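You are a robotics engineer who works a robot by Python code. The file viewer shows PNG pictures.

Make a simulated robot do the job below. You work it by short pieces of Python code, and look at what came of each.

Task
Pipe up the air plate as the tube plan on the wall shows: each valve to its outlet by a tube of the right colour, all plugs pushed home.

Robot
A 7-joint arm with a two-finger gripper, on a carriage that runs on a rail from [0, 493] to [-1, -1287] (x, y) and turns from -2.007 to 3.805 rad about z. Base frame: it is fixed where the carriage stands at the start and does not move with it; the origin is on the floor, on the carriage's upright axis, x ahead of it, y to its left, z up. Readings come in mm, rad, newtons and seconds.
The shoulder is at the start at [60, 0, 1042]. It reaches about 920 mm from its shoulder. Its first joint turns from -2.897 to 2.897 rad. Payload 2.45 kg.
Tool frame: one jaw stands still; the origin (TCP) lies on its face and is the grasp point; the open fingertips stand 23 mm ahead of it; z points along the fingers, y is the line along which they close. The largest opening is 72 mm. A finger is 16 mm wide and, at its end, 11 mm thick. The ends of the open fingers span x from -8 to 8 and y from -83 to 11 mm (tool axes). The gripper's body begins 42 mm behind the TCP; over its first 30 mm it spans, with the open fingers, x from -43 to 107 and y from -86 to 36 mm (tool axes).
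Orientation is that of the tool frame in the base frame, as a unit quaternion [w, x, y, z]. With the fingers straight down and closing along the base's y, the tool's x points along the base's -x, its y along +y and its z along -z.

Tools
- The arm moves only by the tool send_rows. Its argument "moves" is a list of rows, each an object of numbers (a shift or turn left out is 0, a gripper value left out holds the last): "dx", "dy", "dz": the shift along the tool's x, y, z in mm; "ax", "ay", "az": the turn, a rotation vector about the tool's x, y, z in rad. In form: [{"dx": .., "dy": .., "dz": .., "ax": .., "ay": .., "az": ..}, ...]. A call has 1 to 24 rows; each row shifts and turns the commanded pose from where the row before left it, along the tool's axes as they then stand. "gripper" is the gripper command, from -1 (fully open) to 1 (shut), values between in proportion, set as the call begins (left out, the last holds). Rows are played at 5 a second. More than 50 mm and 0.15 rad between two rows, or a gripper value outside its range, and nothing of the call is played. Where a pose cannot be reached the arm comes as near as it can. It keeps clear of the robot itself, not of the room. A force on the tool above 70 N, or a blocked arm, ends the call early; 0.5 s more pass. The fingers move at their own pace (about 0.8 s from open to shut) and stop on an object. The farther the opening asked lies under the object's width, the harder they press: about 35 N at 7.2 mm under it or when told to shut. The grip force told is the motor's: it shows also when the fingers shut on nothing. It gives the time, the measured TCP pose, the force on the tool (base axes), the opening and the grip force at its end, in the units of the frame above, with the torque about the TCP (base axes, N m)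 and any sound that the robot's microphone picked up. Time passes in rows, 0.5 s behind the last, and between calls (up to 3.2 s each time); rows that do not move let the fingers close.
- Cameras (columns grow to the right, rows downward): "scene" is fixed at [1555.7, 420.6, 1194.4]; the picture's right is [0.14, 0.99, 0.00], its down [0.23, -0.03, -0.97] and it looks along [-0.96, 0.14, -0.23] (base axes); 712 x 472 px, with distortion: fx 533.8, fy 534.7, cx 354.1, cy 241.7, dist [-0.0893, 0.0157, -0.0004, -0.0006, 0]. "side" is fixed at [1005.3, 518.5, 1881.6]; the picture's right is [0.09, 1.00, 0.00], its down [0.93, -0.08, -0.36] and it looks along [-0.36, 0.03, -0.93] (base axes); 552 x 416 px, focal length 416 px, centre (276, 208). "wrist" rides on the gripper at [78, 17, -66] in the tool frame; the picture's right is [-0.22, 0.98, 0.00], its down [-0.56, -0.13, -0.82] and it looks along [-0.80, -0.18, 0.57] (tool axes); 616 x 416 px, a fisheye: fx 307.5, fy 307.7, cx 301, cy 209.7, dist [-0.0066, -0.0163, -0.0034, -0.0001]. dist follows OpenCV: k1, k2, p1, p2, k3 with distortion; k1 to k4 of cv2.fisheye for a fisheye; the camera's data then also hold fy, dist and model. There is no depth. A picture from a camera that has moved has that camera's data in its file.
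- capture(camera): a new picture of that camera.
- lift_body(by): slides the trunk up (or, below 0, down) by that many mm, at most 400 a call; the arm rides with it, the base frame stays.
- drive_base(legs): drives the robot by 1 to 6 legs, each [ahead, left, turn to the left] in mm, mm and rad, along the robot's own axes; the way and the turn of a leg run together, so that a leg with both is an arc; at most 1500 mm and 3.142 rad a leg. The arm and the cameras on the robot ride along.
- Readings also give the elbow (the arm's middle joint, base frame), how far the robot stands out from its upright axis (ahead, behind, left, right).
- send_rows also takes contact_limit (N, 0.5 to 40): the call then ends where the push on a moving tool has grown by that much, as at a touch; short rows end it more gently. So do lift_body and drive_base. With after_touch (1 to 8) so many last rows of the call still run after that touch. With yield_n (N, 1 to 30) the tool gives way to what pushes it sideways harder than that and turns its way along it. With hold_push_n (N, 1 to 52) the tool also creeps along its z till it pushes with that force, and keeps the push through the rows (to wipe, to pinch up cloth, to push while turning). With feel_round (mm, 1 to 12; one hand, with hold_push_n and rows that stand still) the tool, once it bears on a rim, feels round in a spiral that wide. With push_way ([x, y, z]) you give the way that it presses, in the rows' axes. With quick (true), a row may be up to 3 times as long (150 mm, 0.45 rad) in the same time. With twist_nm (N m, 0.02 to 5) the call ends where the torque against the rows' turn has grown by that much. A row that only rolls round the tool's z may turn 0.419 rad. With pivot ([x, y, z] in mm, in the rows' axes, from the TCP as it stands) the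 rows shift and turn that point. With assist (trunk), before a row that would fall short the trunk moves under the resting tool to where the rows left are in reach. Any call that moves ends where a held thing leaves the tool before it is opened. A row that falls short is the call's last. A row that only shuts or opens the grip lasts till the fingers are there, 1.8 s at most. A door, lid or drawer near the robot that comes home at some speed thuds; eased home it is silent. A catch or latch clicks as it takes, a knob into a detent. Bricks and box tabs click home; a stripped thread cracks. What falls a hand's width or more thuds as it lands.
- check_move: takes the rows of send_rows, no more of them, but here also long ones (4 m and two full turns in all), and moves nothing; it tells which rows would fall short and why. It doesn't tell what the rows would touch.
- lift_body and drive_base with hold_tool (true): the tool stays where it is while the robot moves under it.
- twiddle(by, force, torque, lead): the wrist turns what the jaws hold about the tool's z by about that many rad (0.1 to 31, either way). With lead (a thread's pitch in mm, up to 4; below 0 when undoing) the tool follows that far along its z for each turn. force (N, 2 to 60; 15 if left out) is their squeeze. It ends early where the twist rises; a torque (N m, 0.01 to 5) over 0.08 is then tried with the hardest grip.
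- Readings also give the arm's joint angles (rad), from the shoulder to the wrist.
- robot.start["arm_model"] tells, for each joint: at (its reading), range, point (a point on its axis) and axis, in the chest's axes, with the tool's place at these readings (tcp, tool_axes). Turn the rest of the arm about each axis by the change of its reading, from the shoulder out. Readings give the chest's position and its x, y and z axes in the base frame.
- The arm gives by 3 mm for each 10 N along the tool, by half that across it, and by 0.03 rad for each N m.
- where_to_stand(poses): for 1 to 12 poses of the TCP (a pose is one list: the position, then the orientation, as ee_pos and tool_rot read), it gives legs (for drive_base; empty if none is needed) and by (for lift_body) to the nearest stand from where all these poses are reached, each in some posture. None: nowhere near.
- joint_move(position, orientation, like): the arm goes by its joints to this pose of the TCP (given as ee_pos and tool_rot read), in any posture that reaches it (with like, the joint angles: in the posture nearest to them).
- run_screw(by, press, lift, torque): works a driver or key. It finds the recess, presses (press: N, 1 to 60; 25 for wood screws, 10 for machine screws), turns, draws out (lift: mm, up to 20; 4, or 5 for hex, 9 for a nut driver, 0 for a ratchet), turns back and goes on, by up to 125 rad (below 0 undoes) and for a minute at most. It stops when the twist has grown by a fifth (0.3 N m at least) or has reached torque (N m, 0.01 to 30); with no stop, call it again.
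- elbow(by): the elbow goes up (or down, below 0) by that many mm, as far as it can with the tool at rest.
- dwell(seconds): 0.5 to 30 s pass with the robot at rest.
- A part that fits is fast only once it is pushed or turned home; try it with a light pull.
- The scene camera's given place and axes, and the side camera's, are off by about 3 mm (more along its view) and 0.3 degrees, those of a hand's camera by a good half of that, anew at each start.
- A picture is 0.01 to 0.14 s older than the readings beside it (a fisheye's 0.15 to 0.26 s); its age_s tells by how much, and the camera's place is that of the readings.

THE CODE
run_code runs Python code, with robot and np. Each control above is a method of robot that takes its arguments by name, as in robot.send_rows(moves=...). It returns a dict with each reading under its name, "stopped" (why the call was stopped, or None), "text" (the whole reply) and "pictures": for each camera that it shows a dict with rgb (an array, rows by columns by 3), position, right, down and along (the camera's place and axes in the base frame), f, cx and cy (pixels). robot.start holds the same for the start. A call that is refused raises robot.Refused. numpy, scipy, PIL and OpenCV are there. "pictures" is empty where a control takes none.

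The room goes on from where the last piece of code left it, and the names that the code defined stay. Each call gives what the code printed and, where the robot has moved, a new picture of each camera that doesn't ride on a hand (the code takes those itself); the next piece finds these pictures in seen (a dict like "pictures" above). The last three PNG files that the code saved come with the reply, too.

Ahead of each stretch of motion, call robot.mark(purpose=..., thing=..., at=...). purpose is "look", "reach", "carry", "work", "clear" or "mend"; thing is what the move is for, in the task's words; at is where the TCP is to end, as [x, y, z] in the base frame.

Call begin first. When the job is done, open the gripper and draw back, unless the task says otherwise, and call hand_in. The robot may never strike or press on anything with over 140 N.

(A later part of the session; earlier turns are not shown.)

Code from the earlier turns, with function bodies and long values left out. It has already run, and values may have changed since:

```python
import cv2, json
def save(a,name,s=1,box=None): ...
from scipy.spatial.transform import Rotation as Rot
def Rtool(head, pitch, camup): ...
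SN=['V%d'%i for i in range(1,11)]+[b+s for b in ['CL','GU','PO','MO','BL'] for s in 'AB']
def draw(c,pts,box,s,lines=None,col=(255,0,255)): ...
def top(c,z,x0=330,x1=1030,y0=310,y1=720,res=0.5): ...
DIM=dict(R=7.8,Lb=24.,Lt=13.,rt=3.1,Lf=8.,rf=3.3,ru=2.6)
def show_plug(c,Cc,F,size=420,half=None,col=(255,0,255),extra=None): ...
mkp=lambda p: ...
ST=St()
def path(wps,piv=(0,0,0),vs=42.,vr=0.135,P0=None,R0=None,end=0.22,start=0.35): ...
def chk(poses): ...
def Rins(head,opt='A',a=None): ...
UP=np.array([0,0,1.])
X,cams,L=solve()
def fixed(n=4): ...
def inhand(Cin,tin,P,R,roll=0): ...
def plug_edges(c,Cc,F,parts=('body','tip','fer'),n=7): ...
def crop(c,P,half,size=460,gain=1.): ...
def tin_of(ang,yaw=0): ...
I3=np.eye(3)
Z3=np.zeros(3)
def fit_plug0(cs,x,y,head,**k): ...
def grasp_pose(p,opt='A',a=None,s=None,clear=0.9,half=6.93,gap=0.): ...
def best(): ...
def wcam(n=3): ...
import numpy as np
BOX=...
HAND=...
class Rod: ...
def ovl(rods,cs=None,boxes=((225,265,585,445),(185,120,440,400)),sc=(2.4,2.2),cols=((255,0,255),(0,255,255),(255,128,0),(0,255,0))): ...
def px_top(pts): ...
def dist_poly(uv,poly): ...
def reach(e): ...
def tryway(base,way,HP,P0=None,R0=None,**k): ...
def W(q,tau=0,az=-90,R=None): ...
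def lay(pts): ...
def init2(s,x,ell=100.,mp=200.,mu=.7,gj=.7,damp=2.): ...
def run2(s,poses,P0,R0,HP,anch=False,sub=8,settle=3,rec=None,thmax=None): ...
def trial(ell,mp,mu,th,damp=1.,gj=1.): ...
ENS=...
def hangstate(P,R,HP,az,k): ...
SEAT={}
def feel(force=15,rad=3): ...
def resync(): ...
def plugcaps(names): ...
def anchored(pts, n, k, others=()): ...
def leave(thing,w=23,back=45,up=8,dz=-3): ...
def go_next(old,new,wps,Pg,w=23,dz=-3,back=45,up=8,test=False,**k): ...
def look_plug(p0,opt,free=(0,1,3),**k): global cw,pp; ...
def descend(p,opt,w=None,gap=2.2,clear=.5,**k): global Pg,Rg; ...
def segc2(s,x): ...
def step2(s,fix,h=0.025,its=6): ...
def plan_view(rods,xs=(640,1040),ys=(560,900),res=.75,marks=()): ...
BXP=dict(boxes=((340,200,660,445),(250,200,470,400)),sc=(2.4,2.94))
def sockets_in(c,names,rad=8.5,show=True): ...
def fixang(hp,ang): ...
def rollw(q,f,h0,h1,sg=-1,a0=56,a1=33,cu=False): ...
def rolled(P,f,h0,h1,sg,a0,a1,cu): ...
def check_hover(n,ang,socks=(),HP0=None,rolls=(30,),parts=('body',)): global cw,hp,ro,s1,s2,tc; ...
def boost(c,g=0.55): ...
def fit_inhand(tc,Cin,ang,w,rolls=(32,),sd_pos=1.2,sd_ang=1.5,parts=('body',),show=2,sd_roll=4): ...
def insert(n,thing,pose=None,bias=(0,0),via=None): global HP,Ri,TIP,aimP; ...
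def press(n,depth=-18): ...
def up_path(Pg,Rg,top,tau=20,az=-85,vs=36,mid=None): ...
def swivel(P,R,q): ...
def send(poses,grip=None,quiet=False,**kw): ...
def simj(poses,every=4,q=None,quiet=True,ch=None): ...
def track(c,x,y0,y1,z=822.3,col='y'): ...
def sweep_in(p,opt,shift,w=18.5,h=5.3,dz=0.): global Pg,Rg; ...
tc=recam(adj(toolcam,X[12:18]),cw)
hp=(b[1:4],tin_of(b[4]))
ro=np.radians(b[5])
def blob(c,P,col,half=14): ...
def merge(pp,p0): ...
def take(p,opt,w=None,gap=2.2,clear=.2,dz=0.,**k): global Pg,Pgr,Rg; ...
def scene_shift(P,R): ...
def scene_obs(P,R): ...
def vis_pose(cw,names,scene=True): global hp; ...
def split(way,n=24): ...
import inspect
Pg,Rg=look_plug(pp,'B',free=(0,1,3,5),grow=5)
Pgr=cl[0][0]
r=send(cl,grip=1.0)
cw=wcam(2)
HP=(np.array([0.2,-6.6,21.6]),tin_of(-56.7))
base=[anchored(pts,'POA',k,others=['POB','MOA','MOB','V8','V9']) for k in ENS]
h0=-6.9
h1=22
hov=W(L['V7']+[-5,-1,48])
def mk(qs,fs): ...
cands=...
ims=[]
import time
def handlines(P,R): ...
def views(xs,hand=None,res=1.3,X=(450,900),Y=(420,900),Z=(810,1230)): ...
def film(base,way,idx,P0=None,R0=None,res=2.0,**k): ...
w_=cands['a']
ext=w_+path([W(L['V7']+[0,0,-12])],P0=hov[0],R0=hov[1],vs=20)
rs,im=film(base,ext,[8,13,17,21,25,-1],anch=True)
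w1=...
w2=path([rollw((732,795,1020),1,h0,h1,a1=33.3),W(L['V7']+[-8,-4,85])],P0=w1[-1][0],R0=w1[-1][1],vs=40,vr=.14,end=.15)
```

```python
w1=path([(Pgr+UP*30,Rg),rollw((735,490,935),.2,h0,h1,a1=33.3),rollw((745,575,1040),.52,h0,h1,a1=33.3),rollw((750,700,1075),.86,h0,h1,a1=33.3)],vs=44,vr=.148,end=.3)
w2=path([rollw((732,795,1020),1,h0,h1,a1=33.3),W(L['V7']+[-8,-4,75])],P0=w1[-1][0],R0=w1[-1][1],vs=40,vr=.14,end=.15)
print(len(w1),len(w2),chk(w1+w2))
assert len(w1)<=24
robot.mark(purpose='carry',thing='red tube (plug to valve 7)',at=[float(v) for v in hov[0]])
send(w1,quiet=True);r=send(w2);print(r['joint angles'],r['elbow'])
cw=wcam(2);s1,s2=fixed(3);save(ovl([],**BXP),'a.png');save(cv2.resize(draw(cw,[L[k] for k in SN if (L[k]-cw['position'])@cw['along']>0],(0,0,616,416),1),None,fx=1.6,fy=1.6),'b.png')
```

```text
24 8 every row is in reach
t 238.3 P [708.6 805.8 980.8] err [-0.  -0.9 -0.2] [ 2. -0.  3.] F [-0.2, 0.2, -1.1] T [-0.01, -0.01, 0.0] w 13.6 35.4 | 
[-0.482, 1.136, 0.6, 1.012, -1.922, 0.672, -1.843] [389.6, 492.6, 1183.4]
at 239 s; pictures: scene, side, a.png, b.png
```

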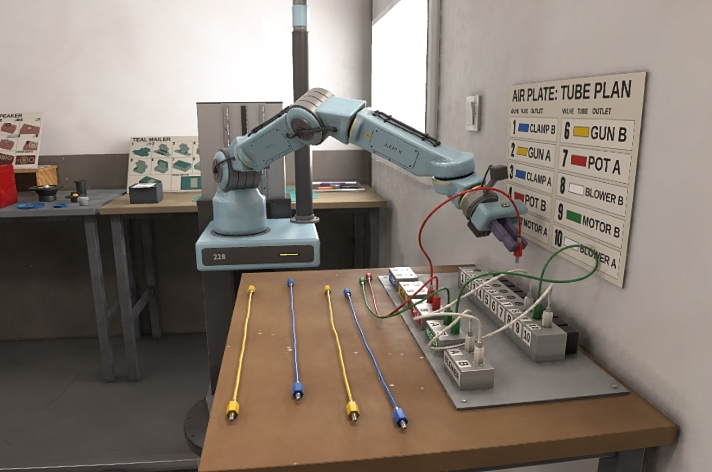

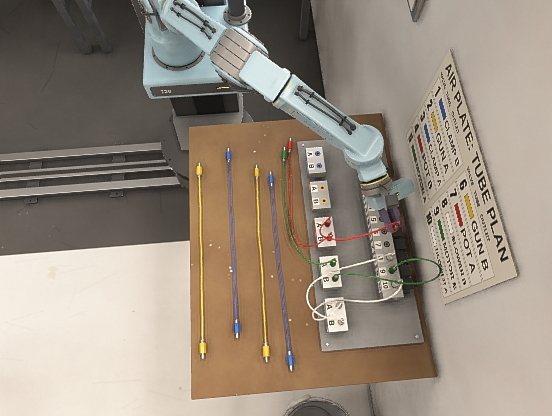

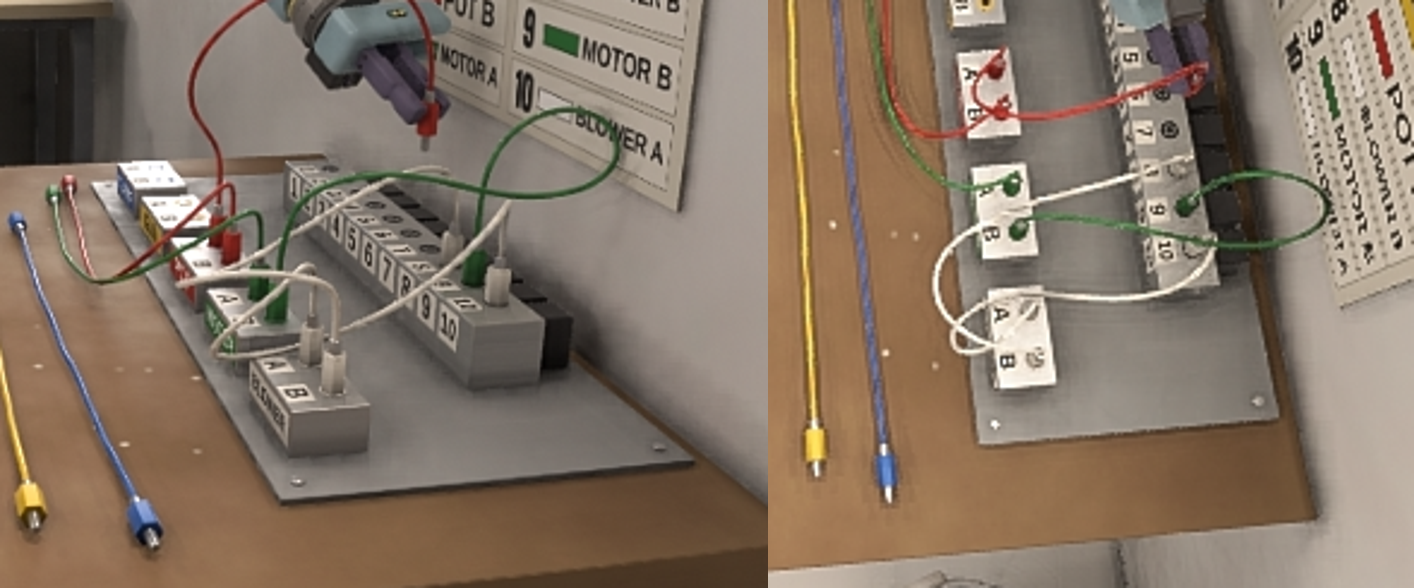

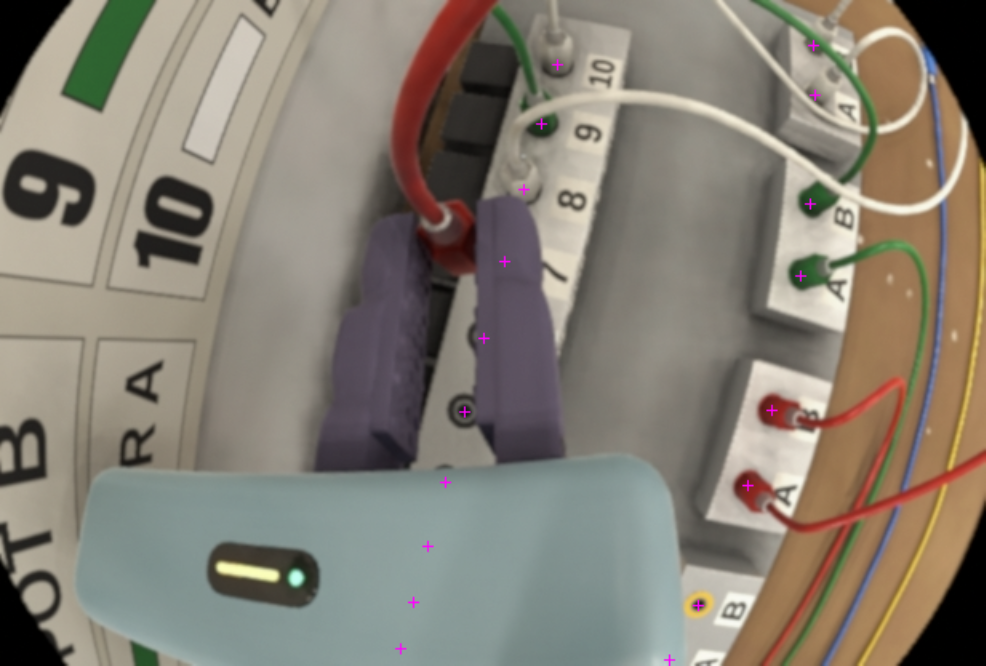

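```python
check_hover('V7',-56.7)
pose=vis_pose(cw,['V5','GUB'],scene=True)
print(hp)
```

```text
[[-347.6   -0.9   -6.7   21.6  -56.6   30.6   -0.6    0.9]
 [-347.    -1.5   -6.8   22.1  -56.6   30.5   -0.5    1.7]]
off [-1.5 -0.3 -0.5] tip-socket [-9.8 -4.3 73.7] axis [0.1 0.1]
V5 0.61 [0.5 0. ] | GUB 0.03 [ 0.  -0.5] | scene [-0.8 -1.6]
shift [-0.3 -0.4 -0.4] [ 1.7 -0.5 -1.4] axial 1.1
(array([-1.8, -6.7, 22.2]), array([-0.8,  0. ,  0.6]))
at 239 s; pictures: a.png, c.png
```

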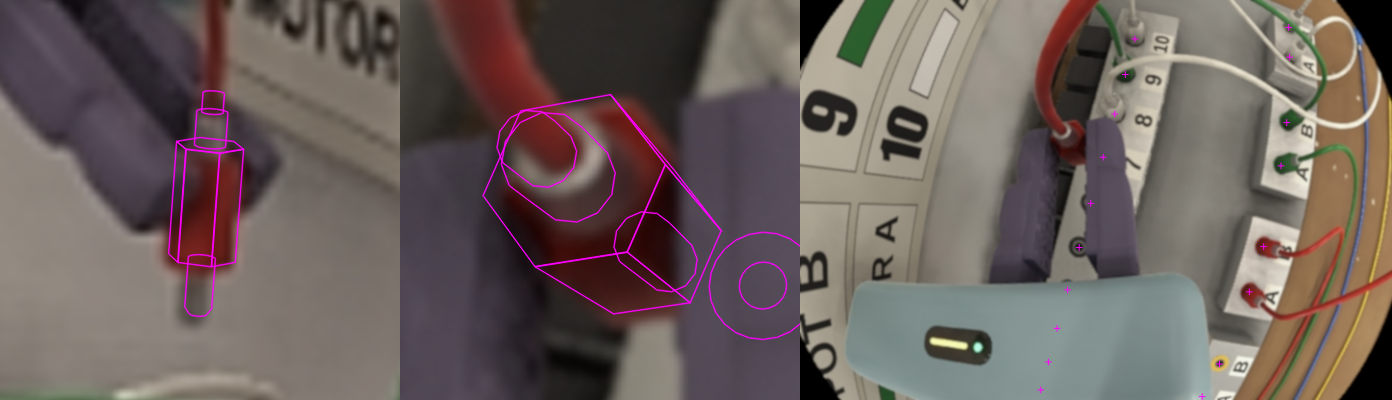

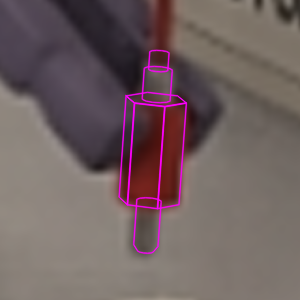

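```python
P,R=best()
a=crop(boost(cw),P+R@hp[0],45,600)[0]
b=show_plug(boost(tc),*inhand(*hp,Z3,I3,ro),600,45)
save(np.hstack([a,b]),'a.png')
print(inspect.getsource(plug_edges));print(DIM)
```

```text
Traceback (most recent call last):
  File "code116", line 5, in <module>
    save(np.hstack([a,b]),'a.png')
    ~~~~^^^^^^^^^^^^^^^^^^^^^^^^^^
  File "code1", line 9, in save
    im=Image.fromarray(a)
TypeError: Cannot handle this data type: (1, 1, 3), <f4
at 239 s; pictures: none, as the robot has not moved
```

```python
save(np.clip(np.hstack([a,b]),0,255).astype(np.uint8),'a.png')
print(DIM)
```

```text
{'R': 6.93, 'Lb': 24.0, 'Lt': 12.0, 'rt': 2.8, 'Lf': 7.0, 'rf': 3.2, 'ru': 2.2}
at 239 s; pictures: a.png
```

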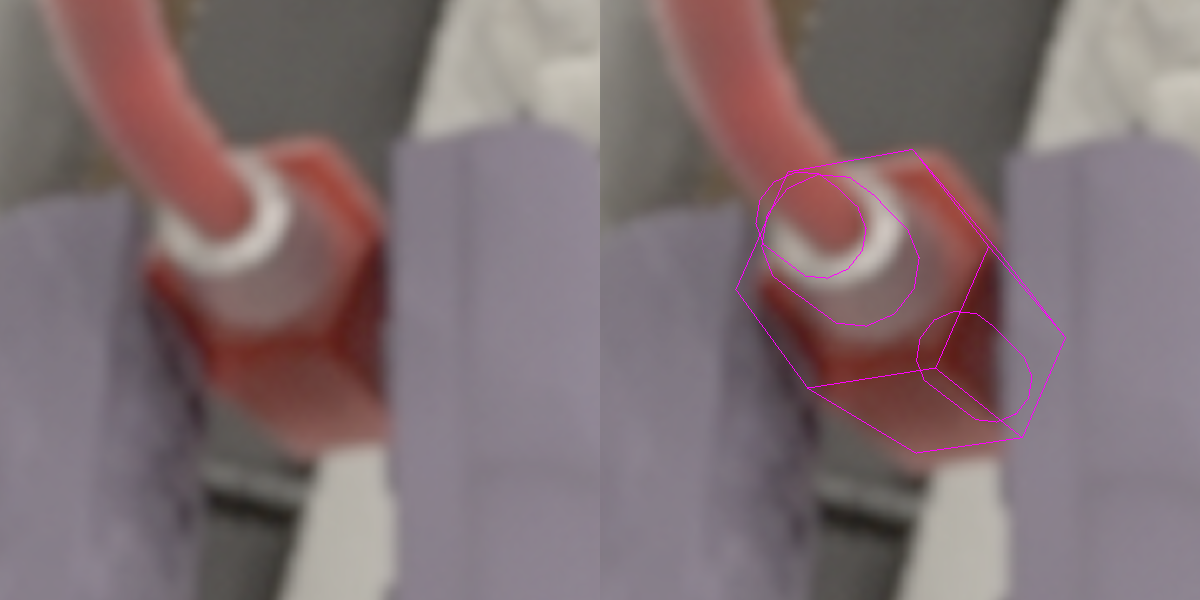

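```python
hp=(hp[0]+[0,.3,0]+hp[1]*.4,hp[1]);HP=hp;TIP=HP[0]+24*HP[1]
P,R=pose;off=P-ST.P;Ri=Rot.from_rotvec(np.cross(R@HP[1],-UP)).as_matrix()@ST.R
aimP=L['V7']-(Ri@ST.R.T@R)@TIP-off
send(path([(aimP+[-4,-1,36],Ri),(aimP+UP*14,Ri)],vs=24,end=.2))
check_hover('V7',-56.7,HP0=hp)
pose=vis_pose(cw,['V5','V6','GUB'],scene=True)
P,R=pose;print('tip-socket',P+R@(hp[0]+24*hp[1])-L['V7'],hp)
```

```text
t 240.0 P [719.3 811.3 923.4] err [ 0.6 -0.4  0.1] [-2. -1.  4.] F [0.2, -0.8, -0.2] T [-0.02, 0.01, 0.02] w 13.6 35.0 | 
[[-421.5   -1.3   -6.7   22.   -56.9   31.3    0.1   -0.9]
 [-421.4   -2.    -6.7   22.5  -57.1   31.8    0.2   -0.1]]
off [-0.6  0.6 -0.4] tip-socket [ 0.9  1.2 15.4] axis [-0.2 -0.4]
V5 0.68 [3.8 2.5] | V6 0.34 [0.8 0.5] | GUB 0.0 [-4. -4.] | scene [-1.6 -1.6]
shift [-1.1 -0.5 -2.1] [ 9.6 -7.5  1.2] axial 0.2
tip-socket [ 0.1  1.  13.3] (array([-1.5, -6.7, 22.1]), array([-0.8,  0. ,  0.5]))
at 240 s; pictures: scene, side, a.png, c.png
```

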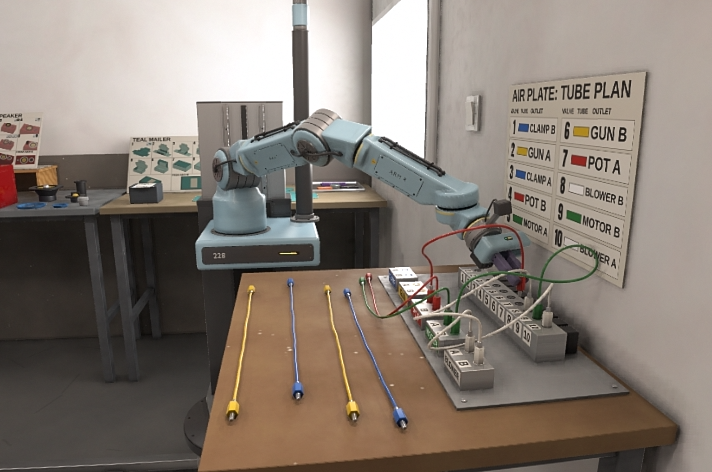

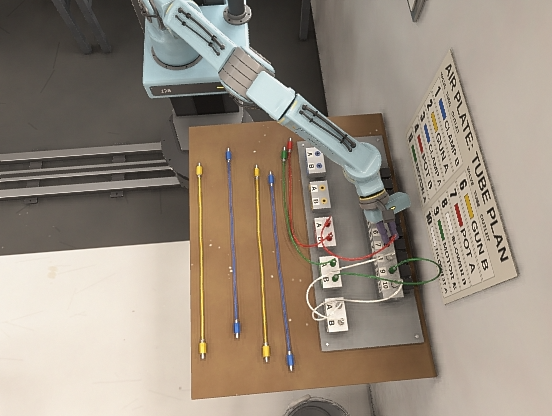

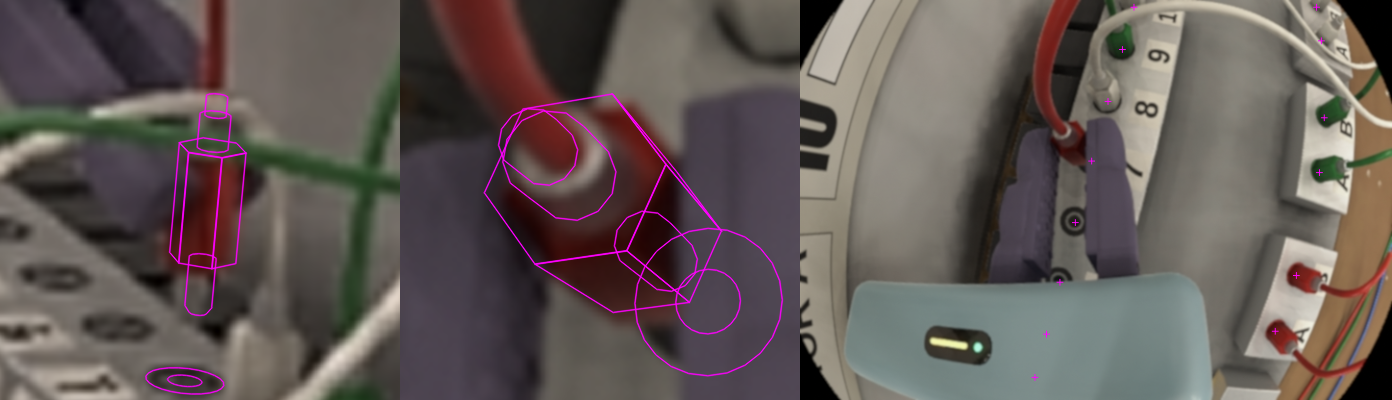

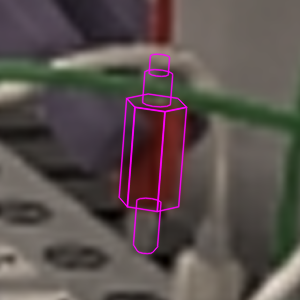

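```python
hp=(np.array([-1.9,-6.3,22.4]),tin_of(-56.8))
pose=vis_pose(cw,['V6'],scene=True)
P,R=pose;print('tip-socket',P+R@(hp[0]+24*hp[1])-L['V7'],hp)
ok=insert('V7','red tube (plug into valve 7)',pose);print(ok)
```

```text
V6 0.34 [0.8 0.5] | scene [-1.4 -0.8]
shift [-0.7 -0.7 -0. ] [ 0.5  0.5 -0.6] axial 0.9
tip-socket [ 0.4  0.2 13.7] (array([-2.7, -6.3, 22.9]), array([-0.8,  0. ,  0.5]))
t 241.8 P [719.3 808.8 905. ] err [ 1.1 -2.5  0.2] [ 3. -3.  3.] F [2.7, -0.2, 2.7] T [0.01, -0.1, -0.03] w 13.2 34.4 | 
t 243.0 P [718.1 809.6 896.4] err [-0.1 -1.7  5. ] [ 6. -7.  6.] F [0.1, -1.4, 10.6] T [0.08, -0.19, -0.03] w 13.2 35.1 | heard: snap
t 244.0 P [718.4 809.9 896.7] err [ 0.2 -1.4 -3. ] [-3.  1.  2.] F [1.0, 0.0, -4.0] T [-0.08, 0.02, -0.01] w 13.2 34.2 | mean force: [1.05, -0.55, -3.34]
seated at -13.0, under pull -12.7
True
at 244 s; pictures: scene, side, c.png
```

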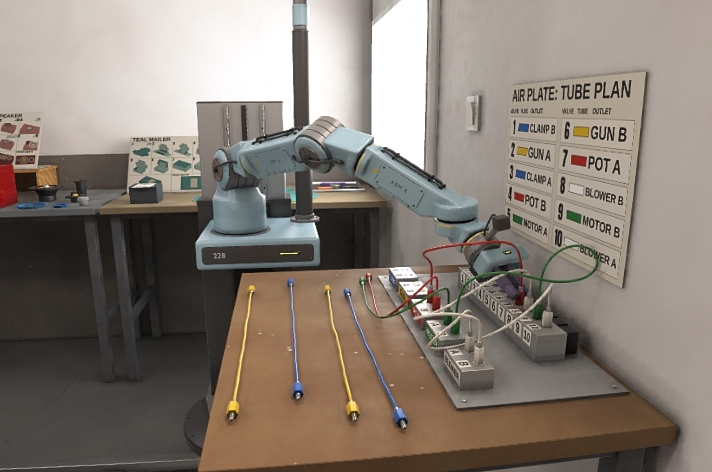

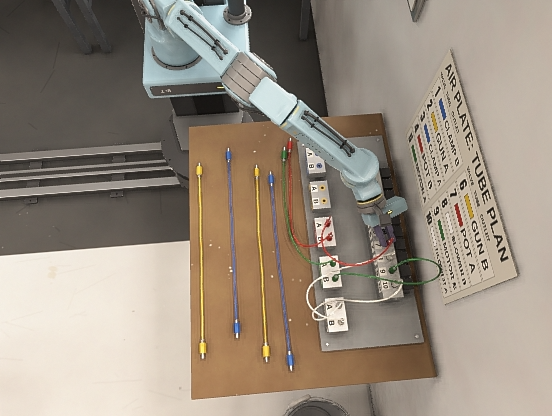

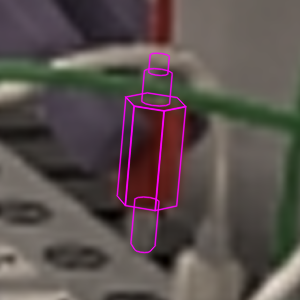

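```python
s1,s2=fixed(5)
pY1,e=fit_plug0([s1,s2],461,349,180);print(pY1,e)
pY1f,e=fit_plug0([s1,s2],937,348,0);print(pY1f,e)
pY2,e=fit_plug0([s1,s2],481,509,177);print(pY2,e)
pY2f,e=fit_plug0([s1,s2],957,499,0);print(pY2f,e)
save(np.hstack([show_plug(s1,*mkp(pY1),300),show_plug(s2,*mkp(pY1),300)]),'a.png')
save(top(s2,826),'b.png')
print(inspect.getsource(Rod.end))
```

```text
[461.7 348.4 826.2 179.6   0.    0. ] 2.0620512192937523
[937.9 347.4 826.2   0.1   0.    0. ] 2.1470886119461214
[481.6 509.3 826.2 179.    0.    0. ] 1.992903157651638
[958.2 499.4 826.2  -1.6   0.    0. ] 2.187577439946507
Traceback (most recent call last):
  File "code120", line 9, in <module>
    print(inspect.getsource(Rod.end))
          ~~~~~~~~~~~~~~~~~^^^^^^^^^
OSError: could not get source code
at 244 s; pictures: a.png, b.png
```

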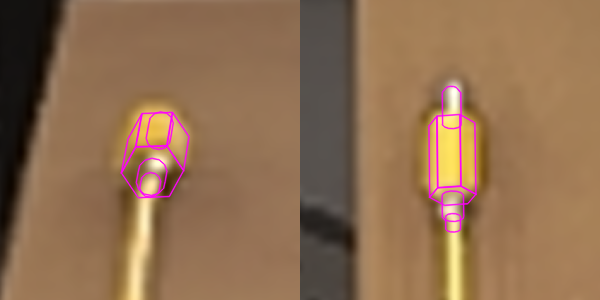

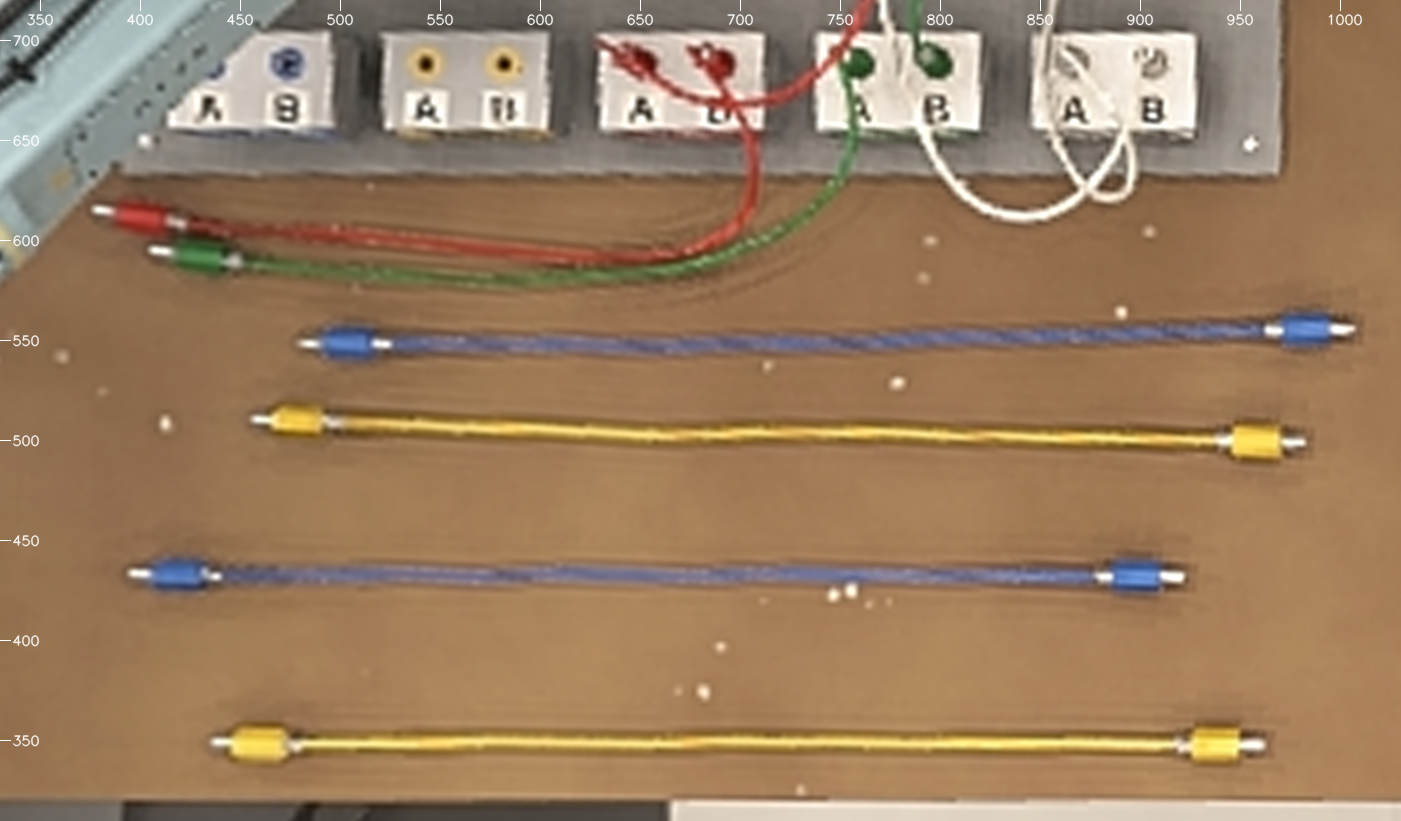

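```python
HP=(np.array([0.2,-6.6,21.6]),tin_of(-56.7));TIP=HP[0]+24*HP[1];RiV=Ri
Ri=Rins(6,'B',56.7);Pg,Rg=grasp_pose(pY1,'B')
base=[Rod(lay([pY1[:2],(700,349),pY1f[:2]]),**k) for k in ENS]
for b in base: b.caps=plugcaps(['POA','POB','MOA','MOB'])
hov=W(L['GUB']+[-5,-1,40])
def cand(m,a,b): return path([(Pg+UP*30,Rg),(np.array(m,float),Rtool(3,85,True)),W(*a),W(*b),hov],P0=Pg,R0=Rg,vs=44,vr=.14,end=.15)
cands={'d':cand((440,410,1000),((460,500,1070),20,-60),((535,620,1000),10,-80)),
'e':cand((460,400,990),((490,490,1040),20,-60),((550,620,990),10,-80)),
'f':cand((440,400,1020),((450,480,1110),20,-60),((530,620,1020),10,-80))}
ims=[]
for k_,w_ in cands.items():
    ext=w_+path([W(L['GUB']+[0,0,-12])],P0=hov[0],R0=hov[1],vs=20)
    rs=tryway(base,ext,HP,P0=Pg,R0=Rg)
    ims.append(plan_view([r_.x for r_ in rs],xs=(450,950),ys=(300,760),res=1.1))
save(np.hstack(ims),'a.png')
```

```text
26 rows; 709 391 z824 h-107 p0 r730/718 | 728 388 z824 h-44 p0 r589/616 | 741 388 z823 h-42 p1 r599/627
26 rows; 762 383 z824 h-86 p0 r728/730 | 780 378 z824 h-48 p0 r646/672 | 799 378 z823 h-48 p1 r664/690
28 rows; 678 393 z824 h-116 p0 r721/703 | 676 393 z824 h-55 p0 r571/590 | 692 393 z823 h-51 p1 r574/596
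at 244 s; pictures: a.png
```

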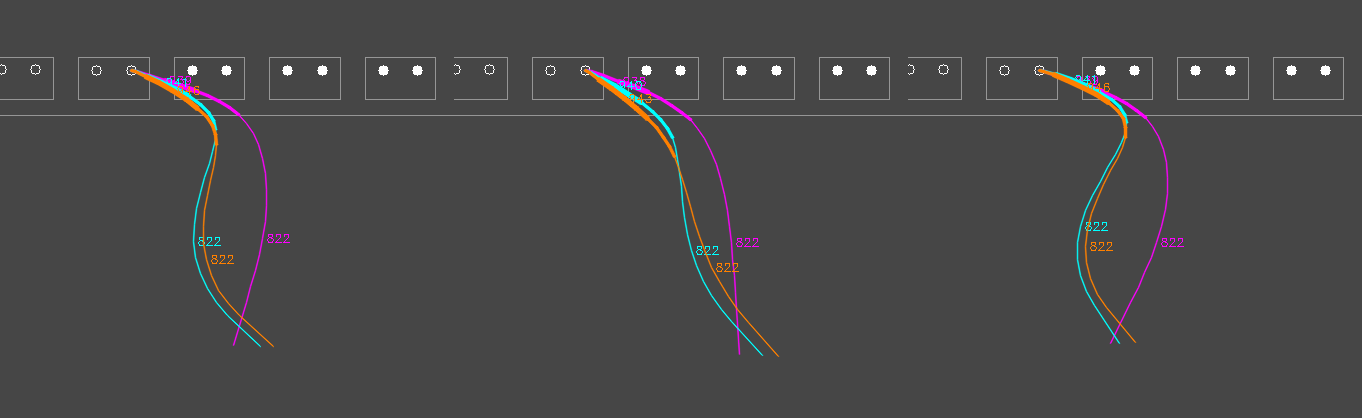

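```python
cands={'g':cand((450,410,1000),((480,520,1070),30,-90),((560,650,990),25,-110)),
'h':cand((470,410,1000),((540,520,1080),30,-100),((600,640,1000),25,-120)),
'i':cand((440,420,1000),((470,560,1070),30,-80),((570,680,1000),25,-100))}
ims=[]
for k_,w_ in cands.items():
    ext=w_+path([W(L['GUB']+[0,0,-12])],P0=hov[0],R0=hov[1],vs=20)
    rs=tryway(base,ext,HP,P0=Pg,R0=Rg)
    ims.append(plan_view([r_.x for r_ in rs],xs=(450,950),ys=(300,760),res=1.1))
save(np.hstack(ims),'a.png')
```

```text
29 rows; 704 383 z824 h-22 p0 r525/559 | 727 386 z824 h-31 p0 r561/593 | 748 385 z823 h-33 p1 r585/617
29 rows; 747 381 z824 h-30 p0 r578/610 | 770 381 z824 h-35 p0 r610/641 | 791 380 z823 h-37 p1 r634/664
28 rows; 704 347 z824 h-107 p0 r713/703 | 714 398 z824 h-28 p0 r549/581 | 735 398 z823 h-43 p1 r597/624
at 244 s; pictures: a.png
```

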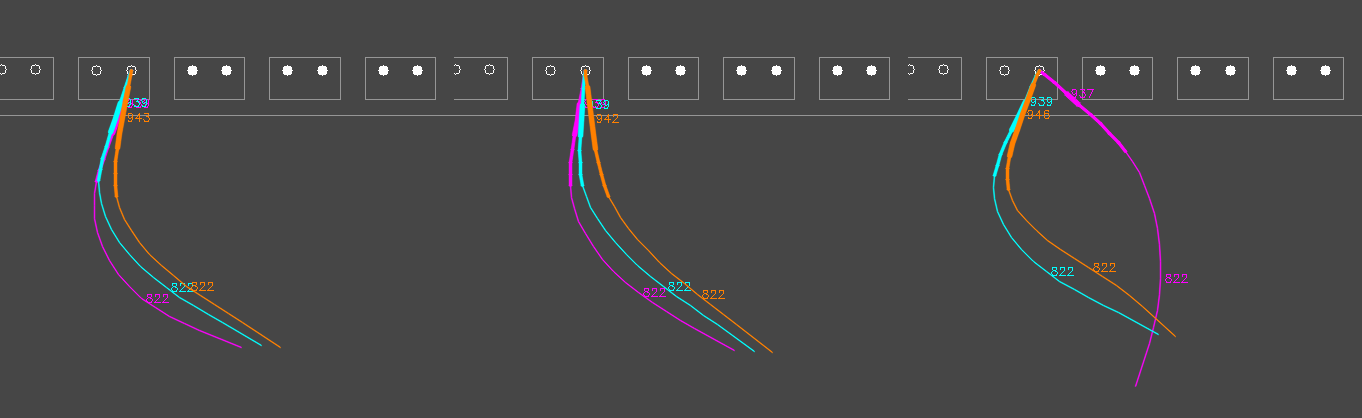

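```python
Pg,Rg=grasp_pose(pY1,'B',gap=2.2)
wps=[(np.array([590,745,1000.]),Rtool(17,45,True)),(np.array([510,530,985.]),Rtool(5,88,True)),(Pg+UP*40,Rg)]
go_next('red tube','yellow tube (near plug)',wps,Pg,w=22,dz=-2.4,test=True)
r=go_next('red tube','yellow tube (near plug)',wps,Pg,w=22,dz=-2.4)
Pg,Rg=look_plug(pY1,'B',free=(0,1,3,5),grow=4)
s1,s2=fixed(3);save(ovl([],**BXP),'b.png')
```

```text
17 every row is in reach
elbow ymax 505 zmin 1144, mast 234, reach 504..677, step 0.18, qmin [-0.5  0.7  0.6  1.  -2.2  0.6 -3. ] qmax [ 0.5  1.2  0.9  1.9 -0.9  1.5 -1.5]
17 every row is in reach
t 248.8 P [474.  337.6 884.3] err [-0.1 -1.6 -0.3] [-1. -1.  4.] F [-1.0, 1.0, 0.0] T [0.01, -0.02, -0.03] w 22.4 0.1 | 
[0.466, 1.004, 0.826, 1.806, -0.974, 1.497, -2.939] [390.1, 162.2, 1243.0]
plug [465.2 345.9 826.2 179.6   0.   -1.5] 0.94 off [-0.8 -0.3 -0.5]
at 249 s; pictures: scene, side, a.png, b.png
```

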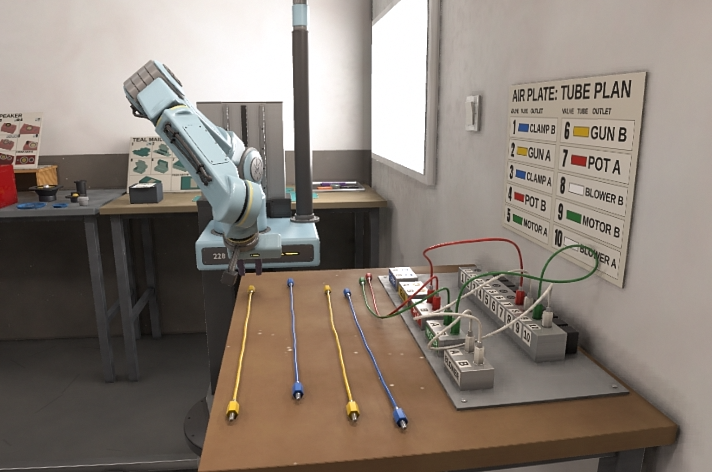

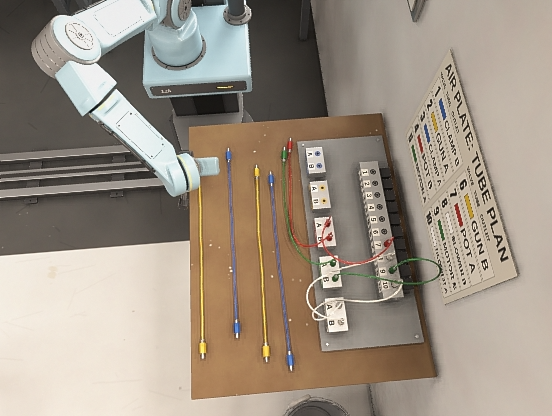

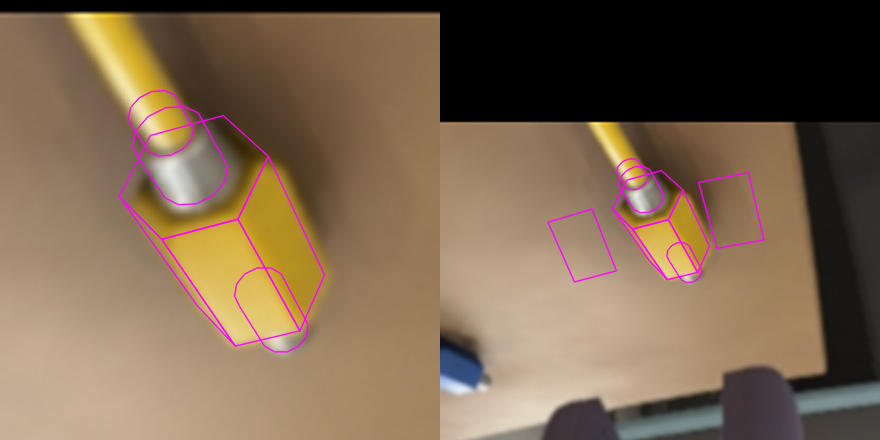

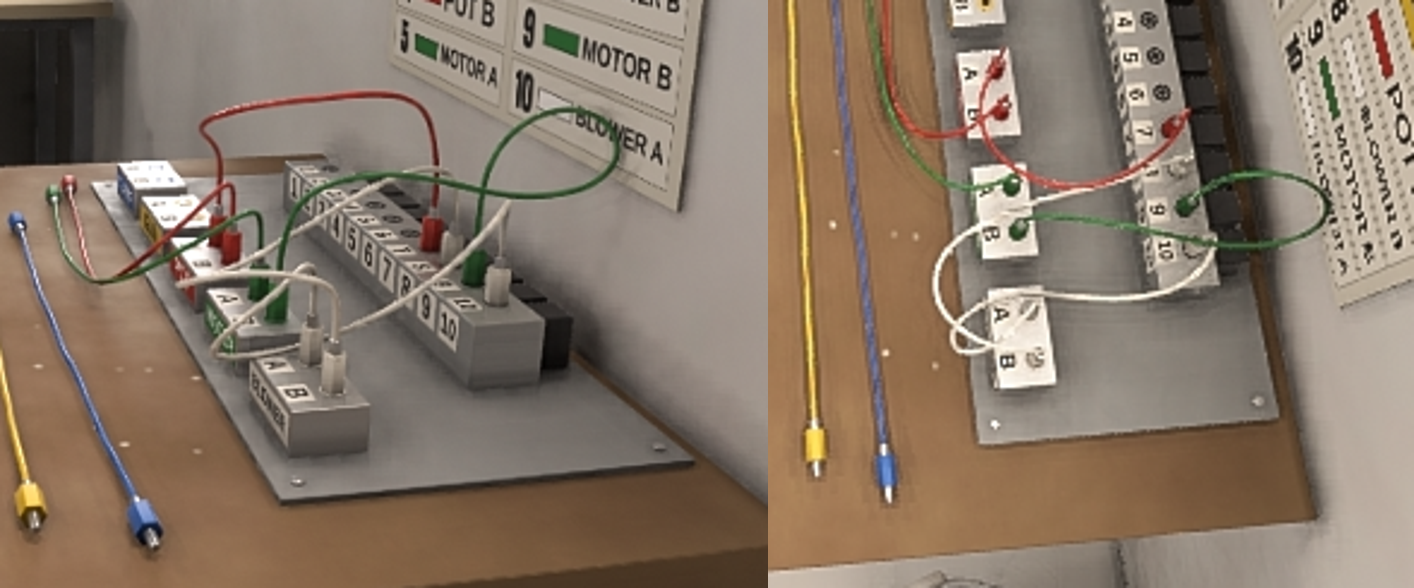

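```python
print([j['range'] for j in robot.start['arm_model']['joints']] if 'joints' in robot.start['arm_model'] else robot.start['arm_model'])
q,dz=merge(pp,pY1);print(q,dz)
Pg,Rg=grasp_pose(q,'B',gap=2.2);print(chk(path([(Pg,Rg)],vs=22)))
ok=take(q,'B',dz=dz);print(ok,ST.r['joint angles'])
cw=wcam(2);P,R=best();s1,s2=fixed(3)
save(np.hstack([show_plug(cw,*inhand(*HP,P,R,np.radians(30)),440,80),show_plug(s1,*inhand(*HP,P,R,np.radians(30)),440,22)]),'a.png')
```

```text
{'at': [-0.38624, 0.04835, -0.16895, 2.1485, -0.28955, 1.10724, -0.08779], 'range': [[-2.86234, 2.86234], [-1.46608, 2.05949], [-2.56563, 2.56563], [0.03491, 2.56563], [-2.86234, 2.86234], [-2.86234, 2.86234], [-3.00197, 3.00197]], 'point': [[60.0, 0.0, -168.4], [60.0, 0.0, 0.0], [65.4, 2.2, 121.6], [115.5, 15.6, 403.6], [219.5, 38.4, 373.9], [394.2, 75.9, 244.9], [394.2, 76.0, 174.9]], 'axis': [[0.0, 0.0, -1.0], [-0.3768, 0.9263, 0.0], [0.0448, 0.0182, 0.9988], [-0.2159, 0.9764, -0.0081], [0.7926, 0.1704, -0.5854], [0.0764, 0.8627, -0.5], [0.0, 0.0003, -1.0]], 'slides': [False, False, False, False, False, False, False], 'tcp': [394.2, 76.0, 63.3], 'tool_axes': [[-1.0, 0.0004, 0.0], [0.0004, 1.0, 0.0003], [0.0, 0.0003, -1.0]]}
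[462.8 345.9 826.2 179.6   0.   -1.5] -1.2608144814985534
every row is in reach
t 250.2 P [476.2 335.7 842.7] err [ 0.9 -1.2 -0.3] [-1.  1.  6.] F [-1.5, 0.3, 3.5] T [0.06, 0.02, -0.01] w 22.4 0.3 | 
t 251.1 P [475.  339.4 844.4] err [-0.3  0.5  0.3] [-1.  1.  6.] F [-0.4, -0.5, -0.4] T [-0.03, -0.01, -0.01] w 13.7 34.5 | mean force: [0.09, 0.12, -0.12]
True [0.442, 1.077, 0.785, 1.789, -0.997, 1.431, -2.902]
at 251 s; pictures: scene, side, a.png
```

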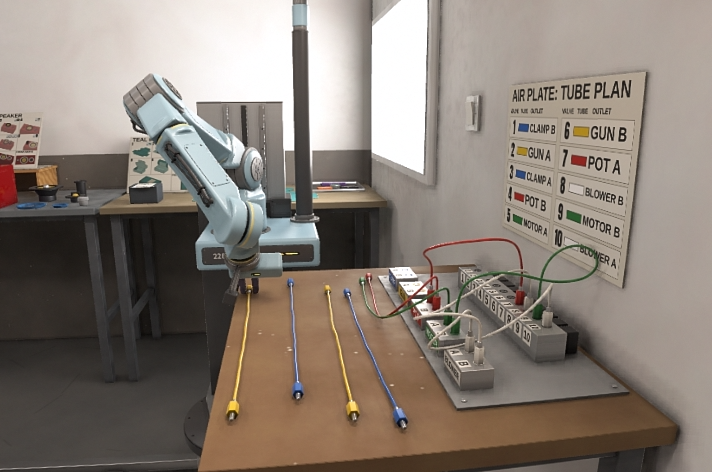

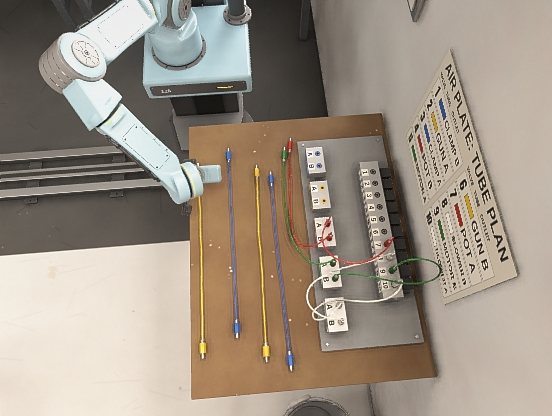

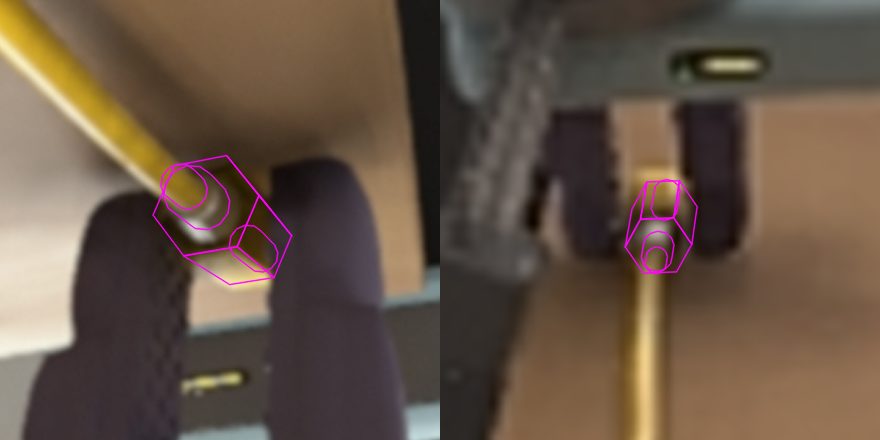

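```python
Ri=Rins(6,'B',56.7);hov=W(L['GUB']+[-5,-1,40])
wp=[(Pgr+UP*30,Rg),(np.array([462,410,1000.]),Rtool(3,85,True)),W((520,520,1075),28,-95),W((588,645,995),22,-115),hov]
way=path(wp,vs=46,vr=.148,end=.15);print(len(way),chk(way));simj(way)
ext=way+path([W(L['GUB']+[0,0,-12])],P0=hov[0],R0=hov[1],vs=20)
rs,im=film(base,ext,[8,13,17,21,-1]);save(im,'a.png');print([np.round(r_.end()) for r_ in rs])
```

```text
22 every row is in reach
elbow ymax 432 zmin 1223, mast 232, reach 341..519, step 0.94, qmin [-0.3  0.2  0.7  1.8 -2.8  0.2 -2.9] qmax [ 0.7  1.   1.2  2.4 -0.9  1.5 -0.4]
[array([734., 382., 824., -26.,   0.]), array([760., 383., 824., -36.,   0.]), array([778., 382., 823., -37.,   1.])]
at 251 s; pictures: scene, side, a.png
```

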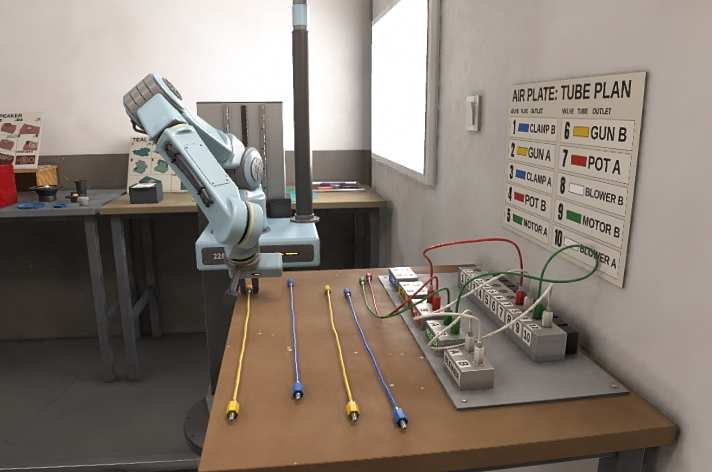

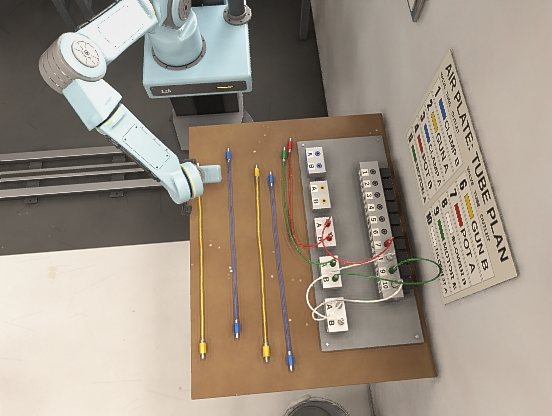

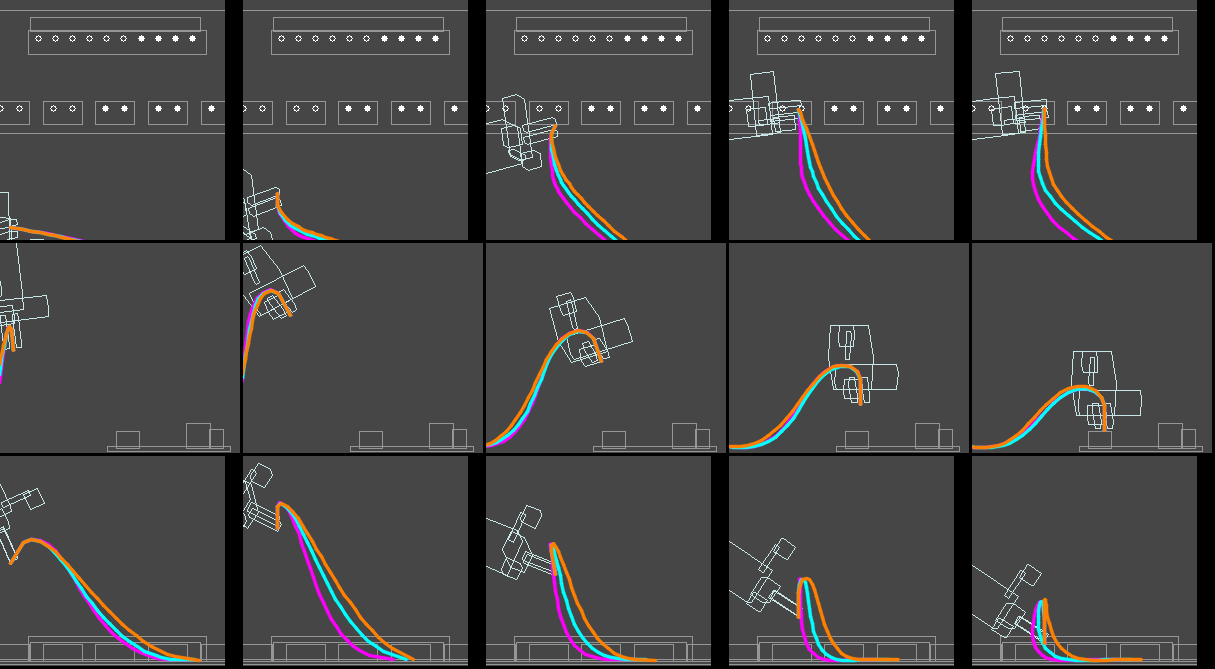

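```python
o=simj(way,every=2,quiet=False)
def var(h2,p2,h3):
    wp=[(Pgr+UP*30,Rg),(np.array([462,410,1000.]),Rtool(0,88,True)),W((530,520,1070),26,-95,R=Rtool(h2,p2,True)),W((588,645,995),22,-115,R=Rtool(h3,38,True)),hov]
    return path(wp,vs=46,vr=.148,end=.15)
for a_ in ((6,50,6),(-5,48,0),(-12,45,-4),(0,55,2)):
    w_=var(*a_);print(a_,len(w_));simj(w_)
```

```text
[[   0.46    1.05    0.8     1.79   -0.98    1.46   -2.92  519.38  399.22  165.61 1223.32  301.96]
 [   0.5     0.87    0.91    1.89   -0.94    1.39   -2.85  493.69  358.76  172.02 1287.96  293.2 ]
 [   0.53    0.69    1.      2.04   -0.95    1.11   -2.63  452.06  312.41  191.06 1343.16  280.77]
 [   0.52    0.51    1.05    2.16   -1.01    0.84   -2.36  417.63  260.82  223.2  1388.71  264.61]
 [   0.55    0.33    1.04    2.26   -1.09    0.49   -2.03  388.41  205.57  250.95 1420.12  249.06]
 [   0.35    0.18    0.76    2.35   -2.06    0.16   -0.79  361.08  161.54  292.24 1437.4   232.27]
 [   0.67    0.32    1.21    2.41   -2.7     0.6    -0.36  341.03  192.88  241.4  1423.4   249.33]
 [   0.31    0.5     1.05    2.32   -2.82    1.04   -0.51  368.07  272.4   267.87 1388.98  256.41]
 [  -0.01    0.7     0.86    2.13   -2.84    1.24   -0.7   425.32  340.57  332.08 1336.7   255.43]
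 [  -0.23    0.86    0.73    1.95   -2.7     1.27   -0.94  476.62  370.53  399.86 1287.51  248.29]
 [  -0.31    0.92    0.68    1.85   -2.51    1.23   -1.15  504.49  377.1   428.73 1264.68  244.37]
 [  -0.32    0.93    0.67    1.84   -2.49    1.22   -1.17  507.59  377.76  431.74 1261.96  243.97]]
elbow ymax 432 zmin 1223, mast 232, reach 341..519, step 0.94, qmin [-0.3  0.2  0.7  1.8 -2.8  0.2 -2.9] qmax [ 0.7  1.   1.2  2.4 -0.9  1.5 -0.4]
(6, 50, 6) 20
elbow ymax 623 zmin 1223, mast 162, reach 403..519, step 0.73, qmin [-1.3  0.2 -0.7  1.8 -1.  -0.6 -2.9] qmax [ 0.7  1.   1.2  2.2  0.7  1.5 -1.9]
(-5, 48, 0) 20
elbow ymax 469 zmin 1223, mast 229, reach 407..519, step 1.10, qmin [-0.5  0.2  0.4  1.8 -2.6  0.2 -2.9] qmax [ 0.6  1.   1.1  2.2 -0.9  1.5 -0.4]
(-12, 45, -4) 21
elbow ymax 472 zmin 1223, mast 228, reach 407..519, step 0.54, qmin [-0.5  0.2  0.4  1.8 -2.5  0.3 -2.9] qmax [ 0.5  1.   1.1  2.2 -0.9  1.5 -0.5]
(0, 55, 2) 20
elbow ymax 653 zmin 1223, mast 146, reach 422..519, step 1.00, qmin [-1.4  0.2 -0.9  1.8 -1.  -0.5 -2.9] qmax [ 0.7  1.   1.2  2.1  0.2  1.5 -1.6]
at 251 s; pictures: none, as the robot has not moved
```

```python
def var(m,pm,hm,t2,h2,p2,tau2,h3):
    wp=[(Pgr+UP*30,Rg),(np.array(m,float),Rtool(hm,pm,True)),W(t2,tau2,-95,R=Rtool(h2,p2,True)),W((588,650,995),20,-115,R=Rtool(h3,40,True)),hov]
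    return path(wp,vs=46,vr=.148,end=.15)
C_={}
for i,a_ in enumerate([((470,450,990),90,-8,(525,560,1050),-15,55,20,-6),((470,450,990),88,-15,(525,560,1050),-22,50,22,-10),((480,440,990),88,-15,(540,545,1060),-25,48,22,-12),((470,470,980),92,-5,(520,580,1040),-10,58,20,-2)]):
    w_=var(*a_);C_[i]=w_;print(a_,len(w_));o=simj(w_)
ims=[]
for k_,w_ in C_.items():
    ext=w_+path([W(L['GUB']+[0,0,-12])],P0=hov[0],R0=hov[1],vs=20)
    rs=tryway(base,ext,HP);ims.append(plan_view([r_.x for r_ in rs],xs=(500,900),ys=(300,760),res=1.15))
save(np.hstack(ims),'a.png')
```

```text
((470, 450, 990), 90, -8, (525, 560, 1050), -15, 55, 20, -6) 19
elbow ymax 483 zmin 1223, mast 224, reach 450..519, step 0.36, qmin [-0.6  0.4  0.3  1.8 -2.4  0.6 -2.9] qmax [ 0.5  1.   1.   2.  -0.9  1.5 -0.7]
((470, 450, 990), 88, -15, (525, 560, 1050), -22, 50, 22, -10) 19
elbow ymax 483 zmin 1223, mast 224, reach 444..519, step 0.31, qmin [-0.6  0.3  0.3  1.8 -2.4  0.6 -2.9] qmax [ 0.5  1.   0.9  2.1 -0.9  1.5 -0.7]
((480, 440, 990), 88, -15, (540, 545, 1060), -25, 48, 22, -12) 20
elbow ymax 481 zmin 1223, mast 225, reach 452..519, step 0.30, qmin [-0.5  0.3  0.3  1.8 -2.4  0.7 -2.9] qmax [ 0.5  1.   0.9  2.  -0.9  1.5 -0.7]
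((470, 470, 980), 92, -5, (520, 580, 1040), -10, 58, 20, -2) 18
elbow ymax 485 zmin 1223, mast 223, reach 457..519, step 0.41, qmin [-0.6  0.4  0.3  1.8 -2.4  0.5 -2.9] qmax [ 0.5  1.   1.   2.  -0.9  1.5 -0.6]
24 rows; 785 395 z824 h-81 p0 r741/746 | 800 388 z824 h-46 p0 r663/689 | 820 386 z823 h-46 p1 r682/709
24 rows; 777 392 z824 h-83 p0 r737/741 | 793 387 z824 h-45 p0 r655/682 | 814 386 z823 h-46 p1 r677/704
25 rows; 779 390 z824 h-82 p0 r736/740 | 803 384 z824 h-47 p0 r667/693 | 821 384 z823 h-48 p1 r686/712
23 rows; 790 401 z824 h-81 p0 r746/751 | 798 396 z824 h-42 p0 r655/684 | 820 392 z823 h-44 p1 r679/707
at 251 s; pictures: a.png
```

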